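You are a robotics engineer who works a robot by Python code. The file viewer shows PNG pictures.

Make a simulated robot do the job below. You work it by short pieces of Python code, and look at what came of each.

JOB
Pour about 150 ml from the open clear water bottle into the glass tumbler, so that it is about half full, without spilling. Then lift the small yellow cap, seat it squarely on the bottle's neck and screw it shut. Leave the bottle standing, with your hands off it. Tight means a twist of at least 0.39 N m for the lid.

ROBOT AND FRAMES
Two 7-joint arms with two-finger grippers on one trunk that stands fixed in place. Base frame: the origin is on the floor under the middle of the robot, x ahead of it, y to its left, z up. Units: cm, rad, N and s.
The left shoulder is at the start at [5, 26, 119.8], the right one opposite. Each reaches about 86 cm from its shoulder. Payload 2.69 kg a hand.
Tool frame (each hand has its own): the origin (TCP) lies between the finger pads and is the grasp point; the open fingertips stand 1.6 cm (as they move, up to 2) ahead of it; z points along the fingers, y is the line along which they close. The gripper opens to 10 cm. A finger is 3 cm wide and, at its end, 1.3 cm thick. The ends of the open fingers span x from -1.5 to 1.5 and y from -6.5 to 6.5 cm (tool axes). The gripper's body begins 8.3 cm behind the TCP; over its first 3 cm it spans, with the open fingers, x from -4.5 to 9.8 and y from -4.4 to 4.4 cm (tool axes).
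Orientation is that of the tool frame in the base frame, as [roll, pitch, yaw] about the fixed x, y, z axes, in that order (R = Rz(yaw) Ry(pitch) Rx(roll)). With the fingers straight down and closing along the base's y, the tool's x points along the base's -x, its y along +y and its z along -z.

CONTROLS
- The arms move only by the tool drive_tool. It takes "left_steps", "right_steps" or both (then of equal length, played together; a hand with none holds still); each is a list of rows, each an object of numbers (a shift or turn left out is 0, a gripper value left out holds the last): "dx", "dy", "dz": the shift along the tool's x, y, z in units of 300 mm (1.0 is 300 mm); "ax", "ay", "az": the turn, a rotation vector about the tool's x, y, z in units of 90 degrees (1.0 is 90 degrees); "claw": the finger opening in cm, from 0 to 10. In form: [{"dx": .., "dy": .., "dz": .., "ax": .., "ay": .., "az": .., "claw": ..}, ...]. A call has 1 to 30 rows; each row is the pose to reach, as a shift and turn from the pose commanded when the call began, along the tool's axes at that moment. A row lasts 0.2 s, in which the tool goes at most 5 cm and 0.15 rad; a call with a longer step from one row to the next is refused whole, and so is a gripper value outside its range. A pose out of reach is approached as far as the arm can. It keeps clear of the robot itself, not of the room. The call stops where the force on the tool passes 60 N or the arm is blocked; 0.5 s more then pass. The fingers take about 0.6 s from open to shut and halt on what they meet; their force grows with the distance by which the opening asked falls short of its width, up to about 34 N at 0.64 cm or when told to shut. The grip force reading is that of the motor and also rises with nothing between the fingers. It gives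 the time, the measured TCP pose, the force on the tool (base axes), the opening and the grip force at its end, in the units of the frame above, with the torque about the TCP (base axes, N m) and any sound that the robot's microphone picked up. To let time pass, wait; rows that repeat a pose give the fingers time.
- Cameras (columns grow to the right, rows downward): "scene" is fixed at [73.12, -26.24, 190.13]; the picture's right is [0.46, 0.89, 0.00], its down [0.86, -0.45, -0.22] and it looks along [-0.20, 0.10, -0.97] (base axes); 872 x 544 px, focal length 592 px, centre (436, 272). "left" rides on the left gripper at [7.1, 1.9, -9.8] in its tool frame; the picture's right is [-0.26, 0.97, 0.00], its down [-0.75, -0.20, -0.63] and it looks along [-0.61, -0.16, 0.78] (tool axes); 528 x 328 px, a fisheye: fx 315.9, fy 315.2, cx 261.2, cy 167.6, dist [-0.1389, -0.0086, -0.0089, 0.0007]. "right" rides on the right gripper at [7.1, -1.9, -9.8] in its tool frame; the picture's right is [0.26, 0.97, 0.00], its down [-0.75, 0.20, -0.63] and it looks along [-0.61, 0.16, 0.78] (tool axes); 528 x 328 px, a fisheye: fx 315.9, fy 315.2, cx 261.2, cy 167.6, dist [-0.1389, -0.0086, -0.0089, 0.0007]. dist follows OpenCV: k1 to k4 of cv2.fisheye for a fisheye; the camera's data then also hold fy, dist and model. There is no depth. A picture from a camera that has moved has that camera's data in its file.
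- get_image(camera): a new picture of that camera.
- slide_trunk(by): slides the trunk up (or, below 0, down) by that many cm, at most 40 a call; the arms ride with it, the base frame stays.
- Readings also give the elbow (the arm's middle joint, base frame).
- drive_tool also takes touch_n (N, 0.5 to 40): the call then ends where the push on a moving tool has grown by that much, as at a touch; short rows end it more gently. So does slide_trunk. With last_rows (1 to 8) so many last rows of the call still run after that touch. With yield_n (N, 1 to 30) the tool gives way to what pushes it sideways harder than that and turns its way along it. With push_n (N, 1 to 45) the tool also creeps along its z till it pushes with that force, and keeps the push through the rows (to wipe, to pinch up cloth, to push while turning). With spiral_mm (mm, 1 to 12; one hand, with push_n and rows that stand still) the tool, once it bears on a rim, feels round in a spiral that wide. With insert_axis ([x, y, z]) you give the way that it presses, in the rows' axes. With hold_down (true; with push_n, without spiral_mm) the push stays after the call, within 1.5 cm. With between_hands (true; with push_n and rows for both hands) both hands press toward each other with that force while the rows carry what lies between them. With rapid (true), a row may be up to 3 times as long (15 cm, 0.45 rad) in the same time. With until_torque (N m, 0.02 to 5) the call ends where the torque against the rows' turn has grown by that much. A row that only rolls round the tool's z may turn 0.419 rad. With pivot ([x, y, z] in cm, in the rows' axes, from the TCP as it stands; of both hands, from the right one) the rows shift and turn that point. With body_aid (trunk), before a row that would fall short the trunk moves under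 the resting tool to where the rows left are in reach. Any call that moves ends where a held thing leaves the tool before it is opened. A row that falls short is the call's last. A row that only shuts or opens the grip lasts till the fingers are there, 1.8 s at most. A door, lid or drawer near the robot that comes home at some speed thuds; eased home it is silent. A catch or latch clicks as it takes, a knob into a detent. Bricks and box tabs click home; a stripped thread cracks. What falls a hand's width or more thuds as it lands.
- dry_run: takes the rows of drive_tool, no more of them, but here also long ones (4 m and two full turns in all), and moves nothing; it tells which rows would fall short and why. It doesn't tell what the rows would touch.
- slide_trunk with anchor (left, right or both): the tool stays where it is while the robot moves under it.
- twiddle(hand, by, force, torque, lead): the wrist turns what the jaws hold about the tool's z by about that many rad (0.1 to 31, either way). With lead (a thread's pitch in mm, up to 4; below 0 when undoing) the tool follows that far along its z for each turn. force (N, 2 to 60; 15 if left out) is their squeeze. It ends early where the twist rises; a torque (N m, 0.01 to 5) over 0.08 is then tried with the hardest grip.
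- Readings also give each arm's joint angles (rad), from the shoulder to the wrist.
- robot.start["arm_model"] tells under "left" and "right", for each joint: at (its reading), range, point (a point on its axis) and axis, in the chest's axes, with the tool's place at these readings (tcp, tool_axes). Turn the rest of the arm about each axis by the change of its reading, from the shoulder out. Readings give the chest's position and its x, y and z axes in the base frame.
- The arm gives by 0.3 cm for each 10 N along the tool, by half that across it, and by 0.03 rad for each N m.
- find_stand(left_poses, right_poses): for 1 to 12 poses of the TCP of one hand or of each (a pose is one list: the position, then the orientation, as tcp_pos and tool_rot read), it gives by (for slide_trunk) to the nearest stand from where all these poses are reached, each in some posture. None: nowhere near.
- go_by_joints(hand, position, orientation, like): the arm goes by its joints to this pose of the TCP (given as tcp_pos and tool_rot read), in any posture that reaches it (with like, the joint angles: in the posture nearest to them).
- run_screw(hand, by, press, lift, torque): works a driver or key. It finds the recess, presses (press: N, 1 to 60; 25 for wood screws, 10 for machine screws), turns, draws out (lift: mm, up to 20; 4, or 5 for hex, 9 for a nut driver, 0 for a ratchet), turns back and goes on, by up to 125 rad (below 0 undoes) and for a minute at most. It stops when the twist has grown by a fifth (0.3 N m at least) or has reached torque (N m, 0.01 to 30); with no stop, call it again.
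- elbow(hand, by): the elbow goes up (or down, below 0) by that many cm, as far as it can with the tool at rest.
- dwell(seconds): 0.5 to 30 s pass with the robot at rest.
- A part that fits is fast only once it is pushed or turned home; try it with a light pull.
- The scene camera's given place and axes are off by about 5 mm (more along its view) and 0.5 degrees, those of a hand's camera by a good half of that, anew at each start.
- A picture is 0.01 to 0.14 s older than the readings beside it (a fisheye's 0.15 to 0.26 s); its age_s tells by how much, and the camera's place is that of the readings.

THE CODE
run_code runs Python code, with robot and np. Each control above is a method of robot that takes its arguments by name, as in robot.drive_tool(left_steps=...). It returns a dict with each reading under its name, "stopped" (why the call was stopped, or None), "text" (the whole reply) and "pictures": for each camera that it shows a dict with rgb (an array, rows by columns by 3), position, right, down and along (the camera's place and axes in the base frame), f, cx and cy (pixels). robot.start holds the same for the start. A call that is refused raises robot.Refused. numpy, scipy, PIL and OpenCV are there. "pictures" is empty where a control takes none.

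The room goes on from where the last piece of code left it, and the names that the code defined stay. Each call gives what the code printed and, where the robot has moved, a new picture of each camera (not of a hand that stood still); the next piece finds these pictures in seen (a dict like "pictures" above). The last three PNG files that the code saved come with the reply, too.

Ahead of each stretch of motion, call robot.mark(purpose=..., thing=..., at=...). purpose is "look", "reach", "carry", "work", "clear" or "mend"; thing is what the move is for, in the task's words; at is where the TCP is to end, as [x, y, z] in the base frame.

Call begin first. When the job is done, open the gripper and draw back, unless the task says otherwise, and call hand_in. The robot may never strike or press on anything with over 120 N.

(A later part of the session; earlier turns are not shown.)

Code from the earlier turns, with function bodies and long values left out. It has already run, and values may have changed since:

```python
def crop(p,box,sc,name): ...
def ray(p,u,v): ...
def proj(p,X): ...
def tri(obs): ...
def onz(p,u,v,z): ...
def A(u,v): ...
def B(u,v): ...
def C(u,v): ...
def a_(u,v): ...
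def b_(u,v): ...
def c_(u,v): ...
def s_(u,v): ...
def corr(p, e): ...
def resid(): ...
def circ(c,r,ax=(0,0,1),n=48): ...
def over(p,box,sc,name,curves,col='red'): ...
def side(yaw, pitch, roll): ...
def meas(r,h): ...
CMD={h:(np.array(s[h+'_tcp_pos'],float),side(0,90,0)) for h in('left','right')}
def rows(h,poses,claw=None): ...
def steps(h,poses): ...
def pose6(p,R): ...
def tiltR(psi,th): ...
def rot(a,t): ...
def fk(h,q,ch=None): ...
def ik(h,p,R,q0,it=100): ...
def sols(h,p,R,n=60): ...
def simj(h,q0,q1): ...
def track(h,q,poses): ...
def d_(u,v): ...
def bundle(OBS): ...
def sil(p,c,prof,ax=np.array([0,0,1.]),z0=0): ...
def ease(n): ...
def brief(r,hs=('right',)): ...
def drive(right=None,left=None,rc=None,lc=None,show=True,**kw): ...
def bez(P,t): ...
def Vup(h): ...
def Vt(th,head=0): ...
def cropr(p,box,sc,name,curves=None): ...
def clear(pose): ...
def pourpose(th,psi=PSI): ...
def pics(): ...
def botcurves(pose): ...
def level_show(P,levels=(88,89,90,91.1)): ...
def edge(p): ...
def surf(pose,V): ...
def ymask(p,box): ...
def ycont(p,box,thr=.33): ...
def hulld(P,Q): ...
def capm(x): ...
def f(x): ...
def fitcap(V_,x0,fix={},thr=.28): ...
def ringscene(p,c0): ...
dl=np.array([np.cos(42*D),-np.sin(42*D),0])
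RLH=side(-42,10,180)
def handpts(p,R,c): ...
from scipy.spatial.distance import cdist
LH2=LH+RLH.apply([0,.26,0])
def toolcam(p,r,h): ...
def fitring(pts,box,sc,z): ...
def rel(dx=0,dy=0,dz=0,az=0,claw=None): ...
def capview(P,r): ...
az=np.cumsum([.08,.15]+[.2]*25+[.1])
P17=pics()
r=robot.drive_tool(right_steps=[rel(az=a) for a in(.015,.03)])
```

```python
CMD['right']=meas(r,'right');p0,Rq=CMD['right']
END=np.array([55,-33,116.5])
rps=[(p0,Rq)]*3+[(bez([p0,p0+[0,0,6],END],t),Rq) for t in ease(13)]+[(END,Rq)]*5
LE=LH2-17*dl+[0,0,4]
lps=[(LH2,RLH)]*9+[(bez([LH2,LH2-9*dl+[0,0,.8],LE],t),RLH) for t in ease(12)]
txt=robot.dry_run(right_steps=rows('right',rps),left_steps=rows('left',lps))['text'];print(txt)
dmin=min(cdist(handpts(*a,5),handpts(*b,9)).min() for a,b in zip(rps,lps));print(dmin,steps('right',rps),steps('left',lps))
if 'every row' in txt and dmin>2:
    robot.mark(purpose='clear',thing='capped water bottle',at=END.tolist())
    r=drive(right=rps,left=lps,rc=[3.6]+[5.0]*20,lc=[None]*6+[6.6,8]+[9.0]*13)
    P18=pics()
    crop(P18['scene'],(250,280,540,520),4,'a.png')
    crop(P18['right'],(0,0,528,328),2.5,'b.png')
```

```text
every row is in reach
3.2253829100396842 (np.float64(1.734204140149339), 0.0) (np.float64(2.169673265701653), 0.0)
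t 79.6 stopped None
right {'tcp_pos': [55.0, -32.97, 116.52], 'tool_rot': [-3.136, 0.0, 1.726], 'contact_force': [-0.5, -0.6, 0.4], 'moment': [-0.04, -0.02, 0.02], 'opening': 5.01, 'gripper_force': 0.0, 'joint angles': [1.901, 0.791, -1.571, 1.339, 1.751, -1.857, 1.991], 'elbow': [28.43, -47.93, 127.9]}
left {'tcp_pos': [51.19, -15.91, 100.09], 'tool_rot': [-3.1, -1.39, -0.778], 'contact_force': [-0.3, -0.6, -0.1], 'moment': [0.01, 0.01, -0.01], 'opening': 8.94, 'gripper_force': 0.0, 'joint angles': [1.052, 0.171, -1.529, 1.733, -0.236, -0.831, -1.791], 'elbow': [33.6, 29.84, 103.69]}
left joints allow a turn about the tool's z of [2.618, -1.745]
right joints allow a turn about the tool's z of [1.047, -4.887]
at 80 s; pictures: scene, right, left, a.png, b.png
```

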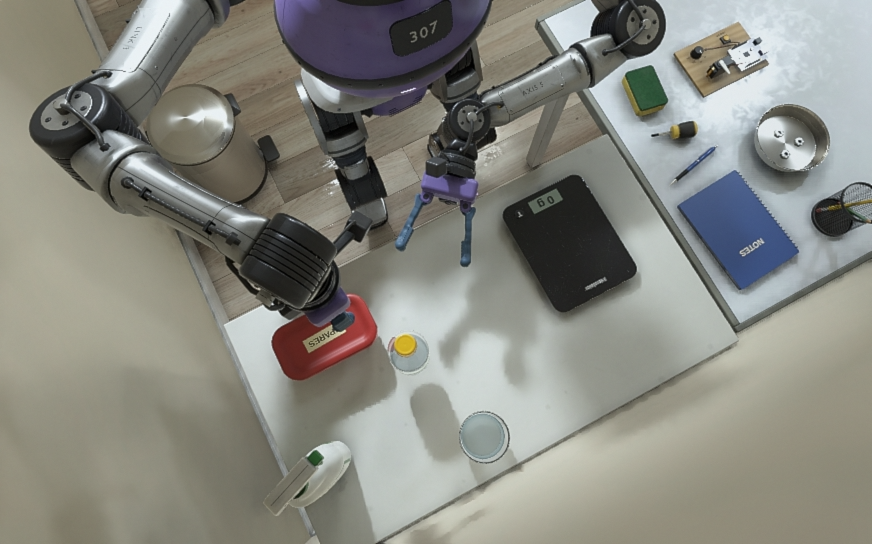

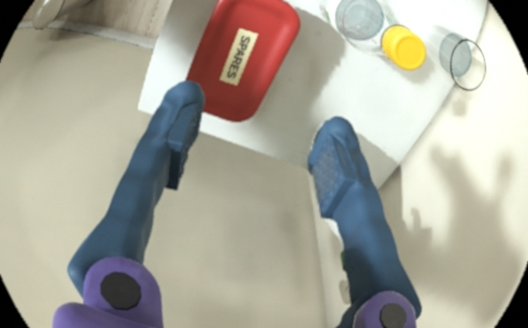

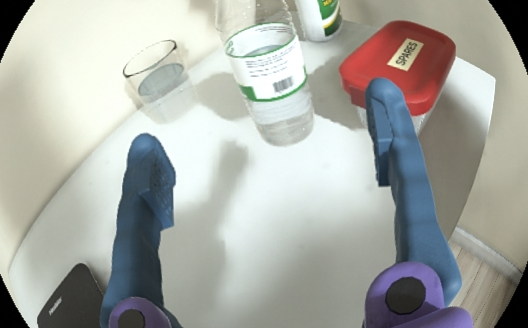

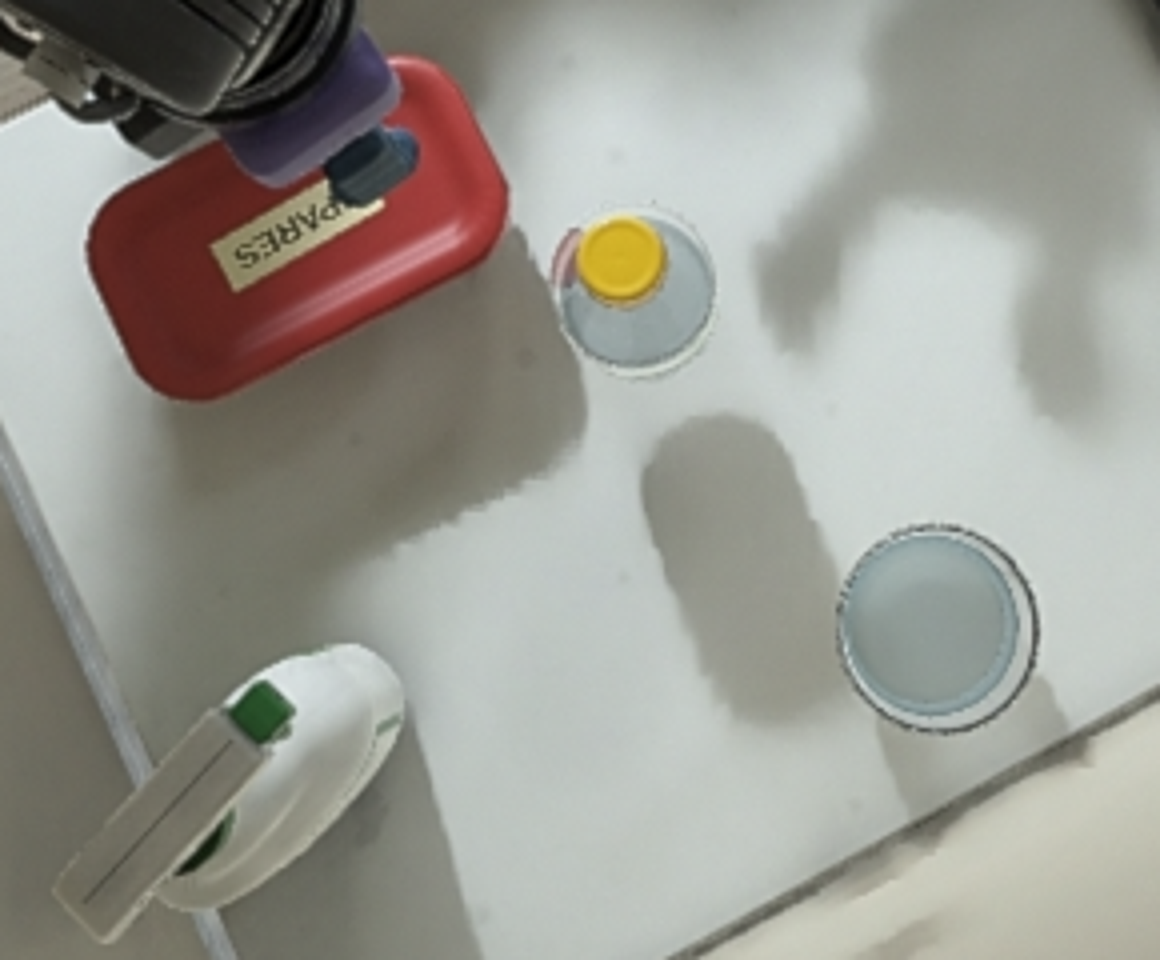

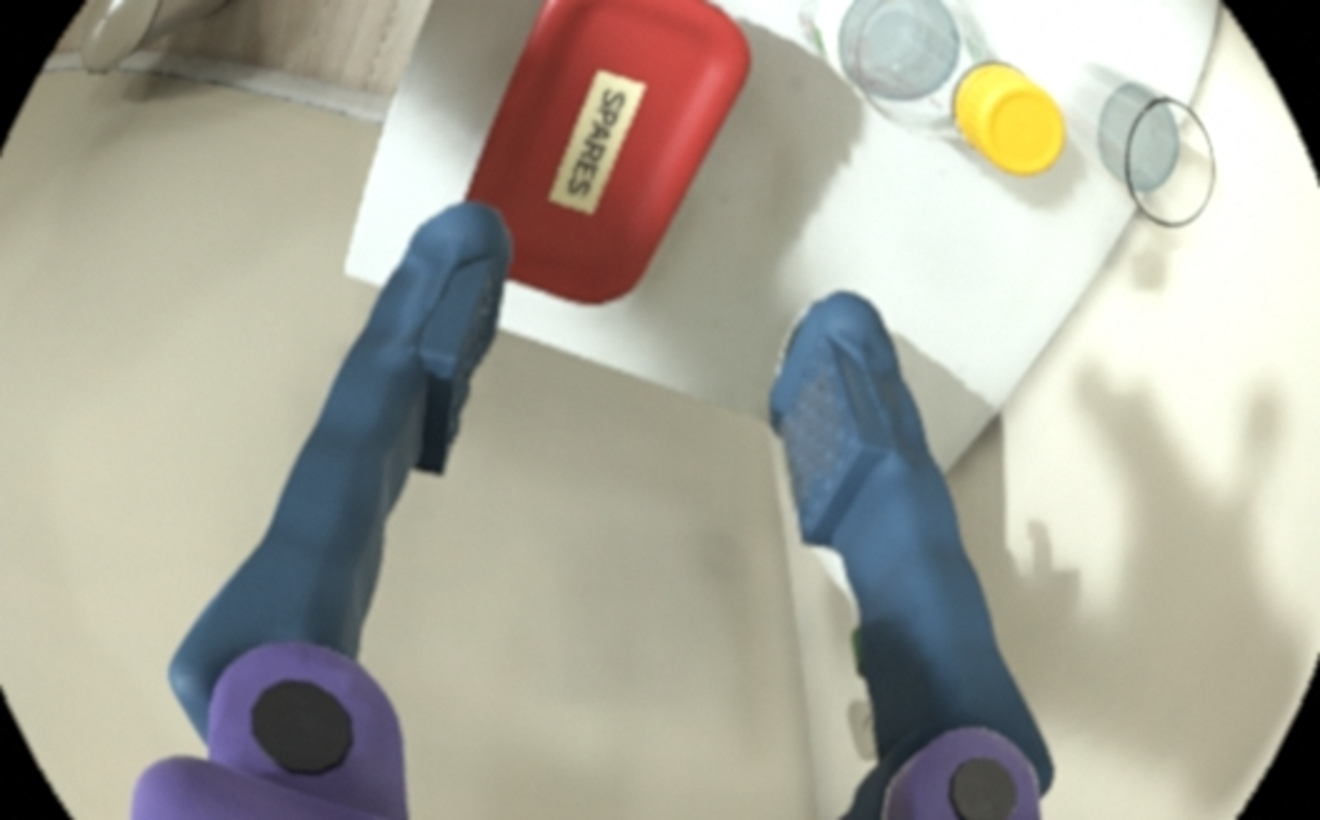

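Request:
hand_in()

```text
Handed in.
```

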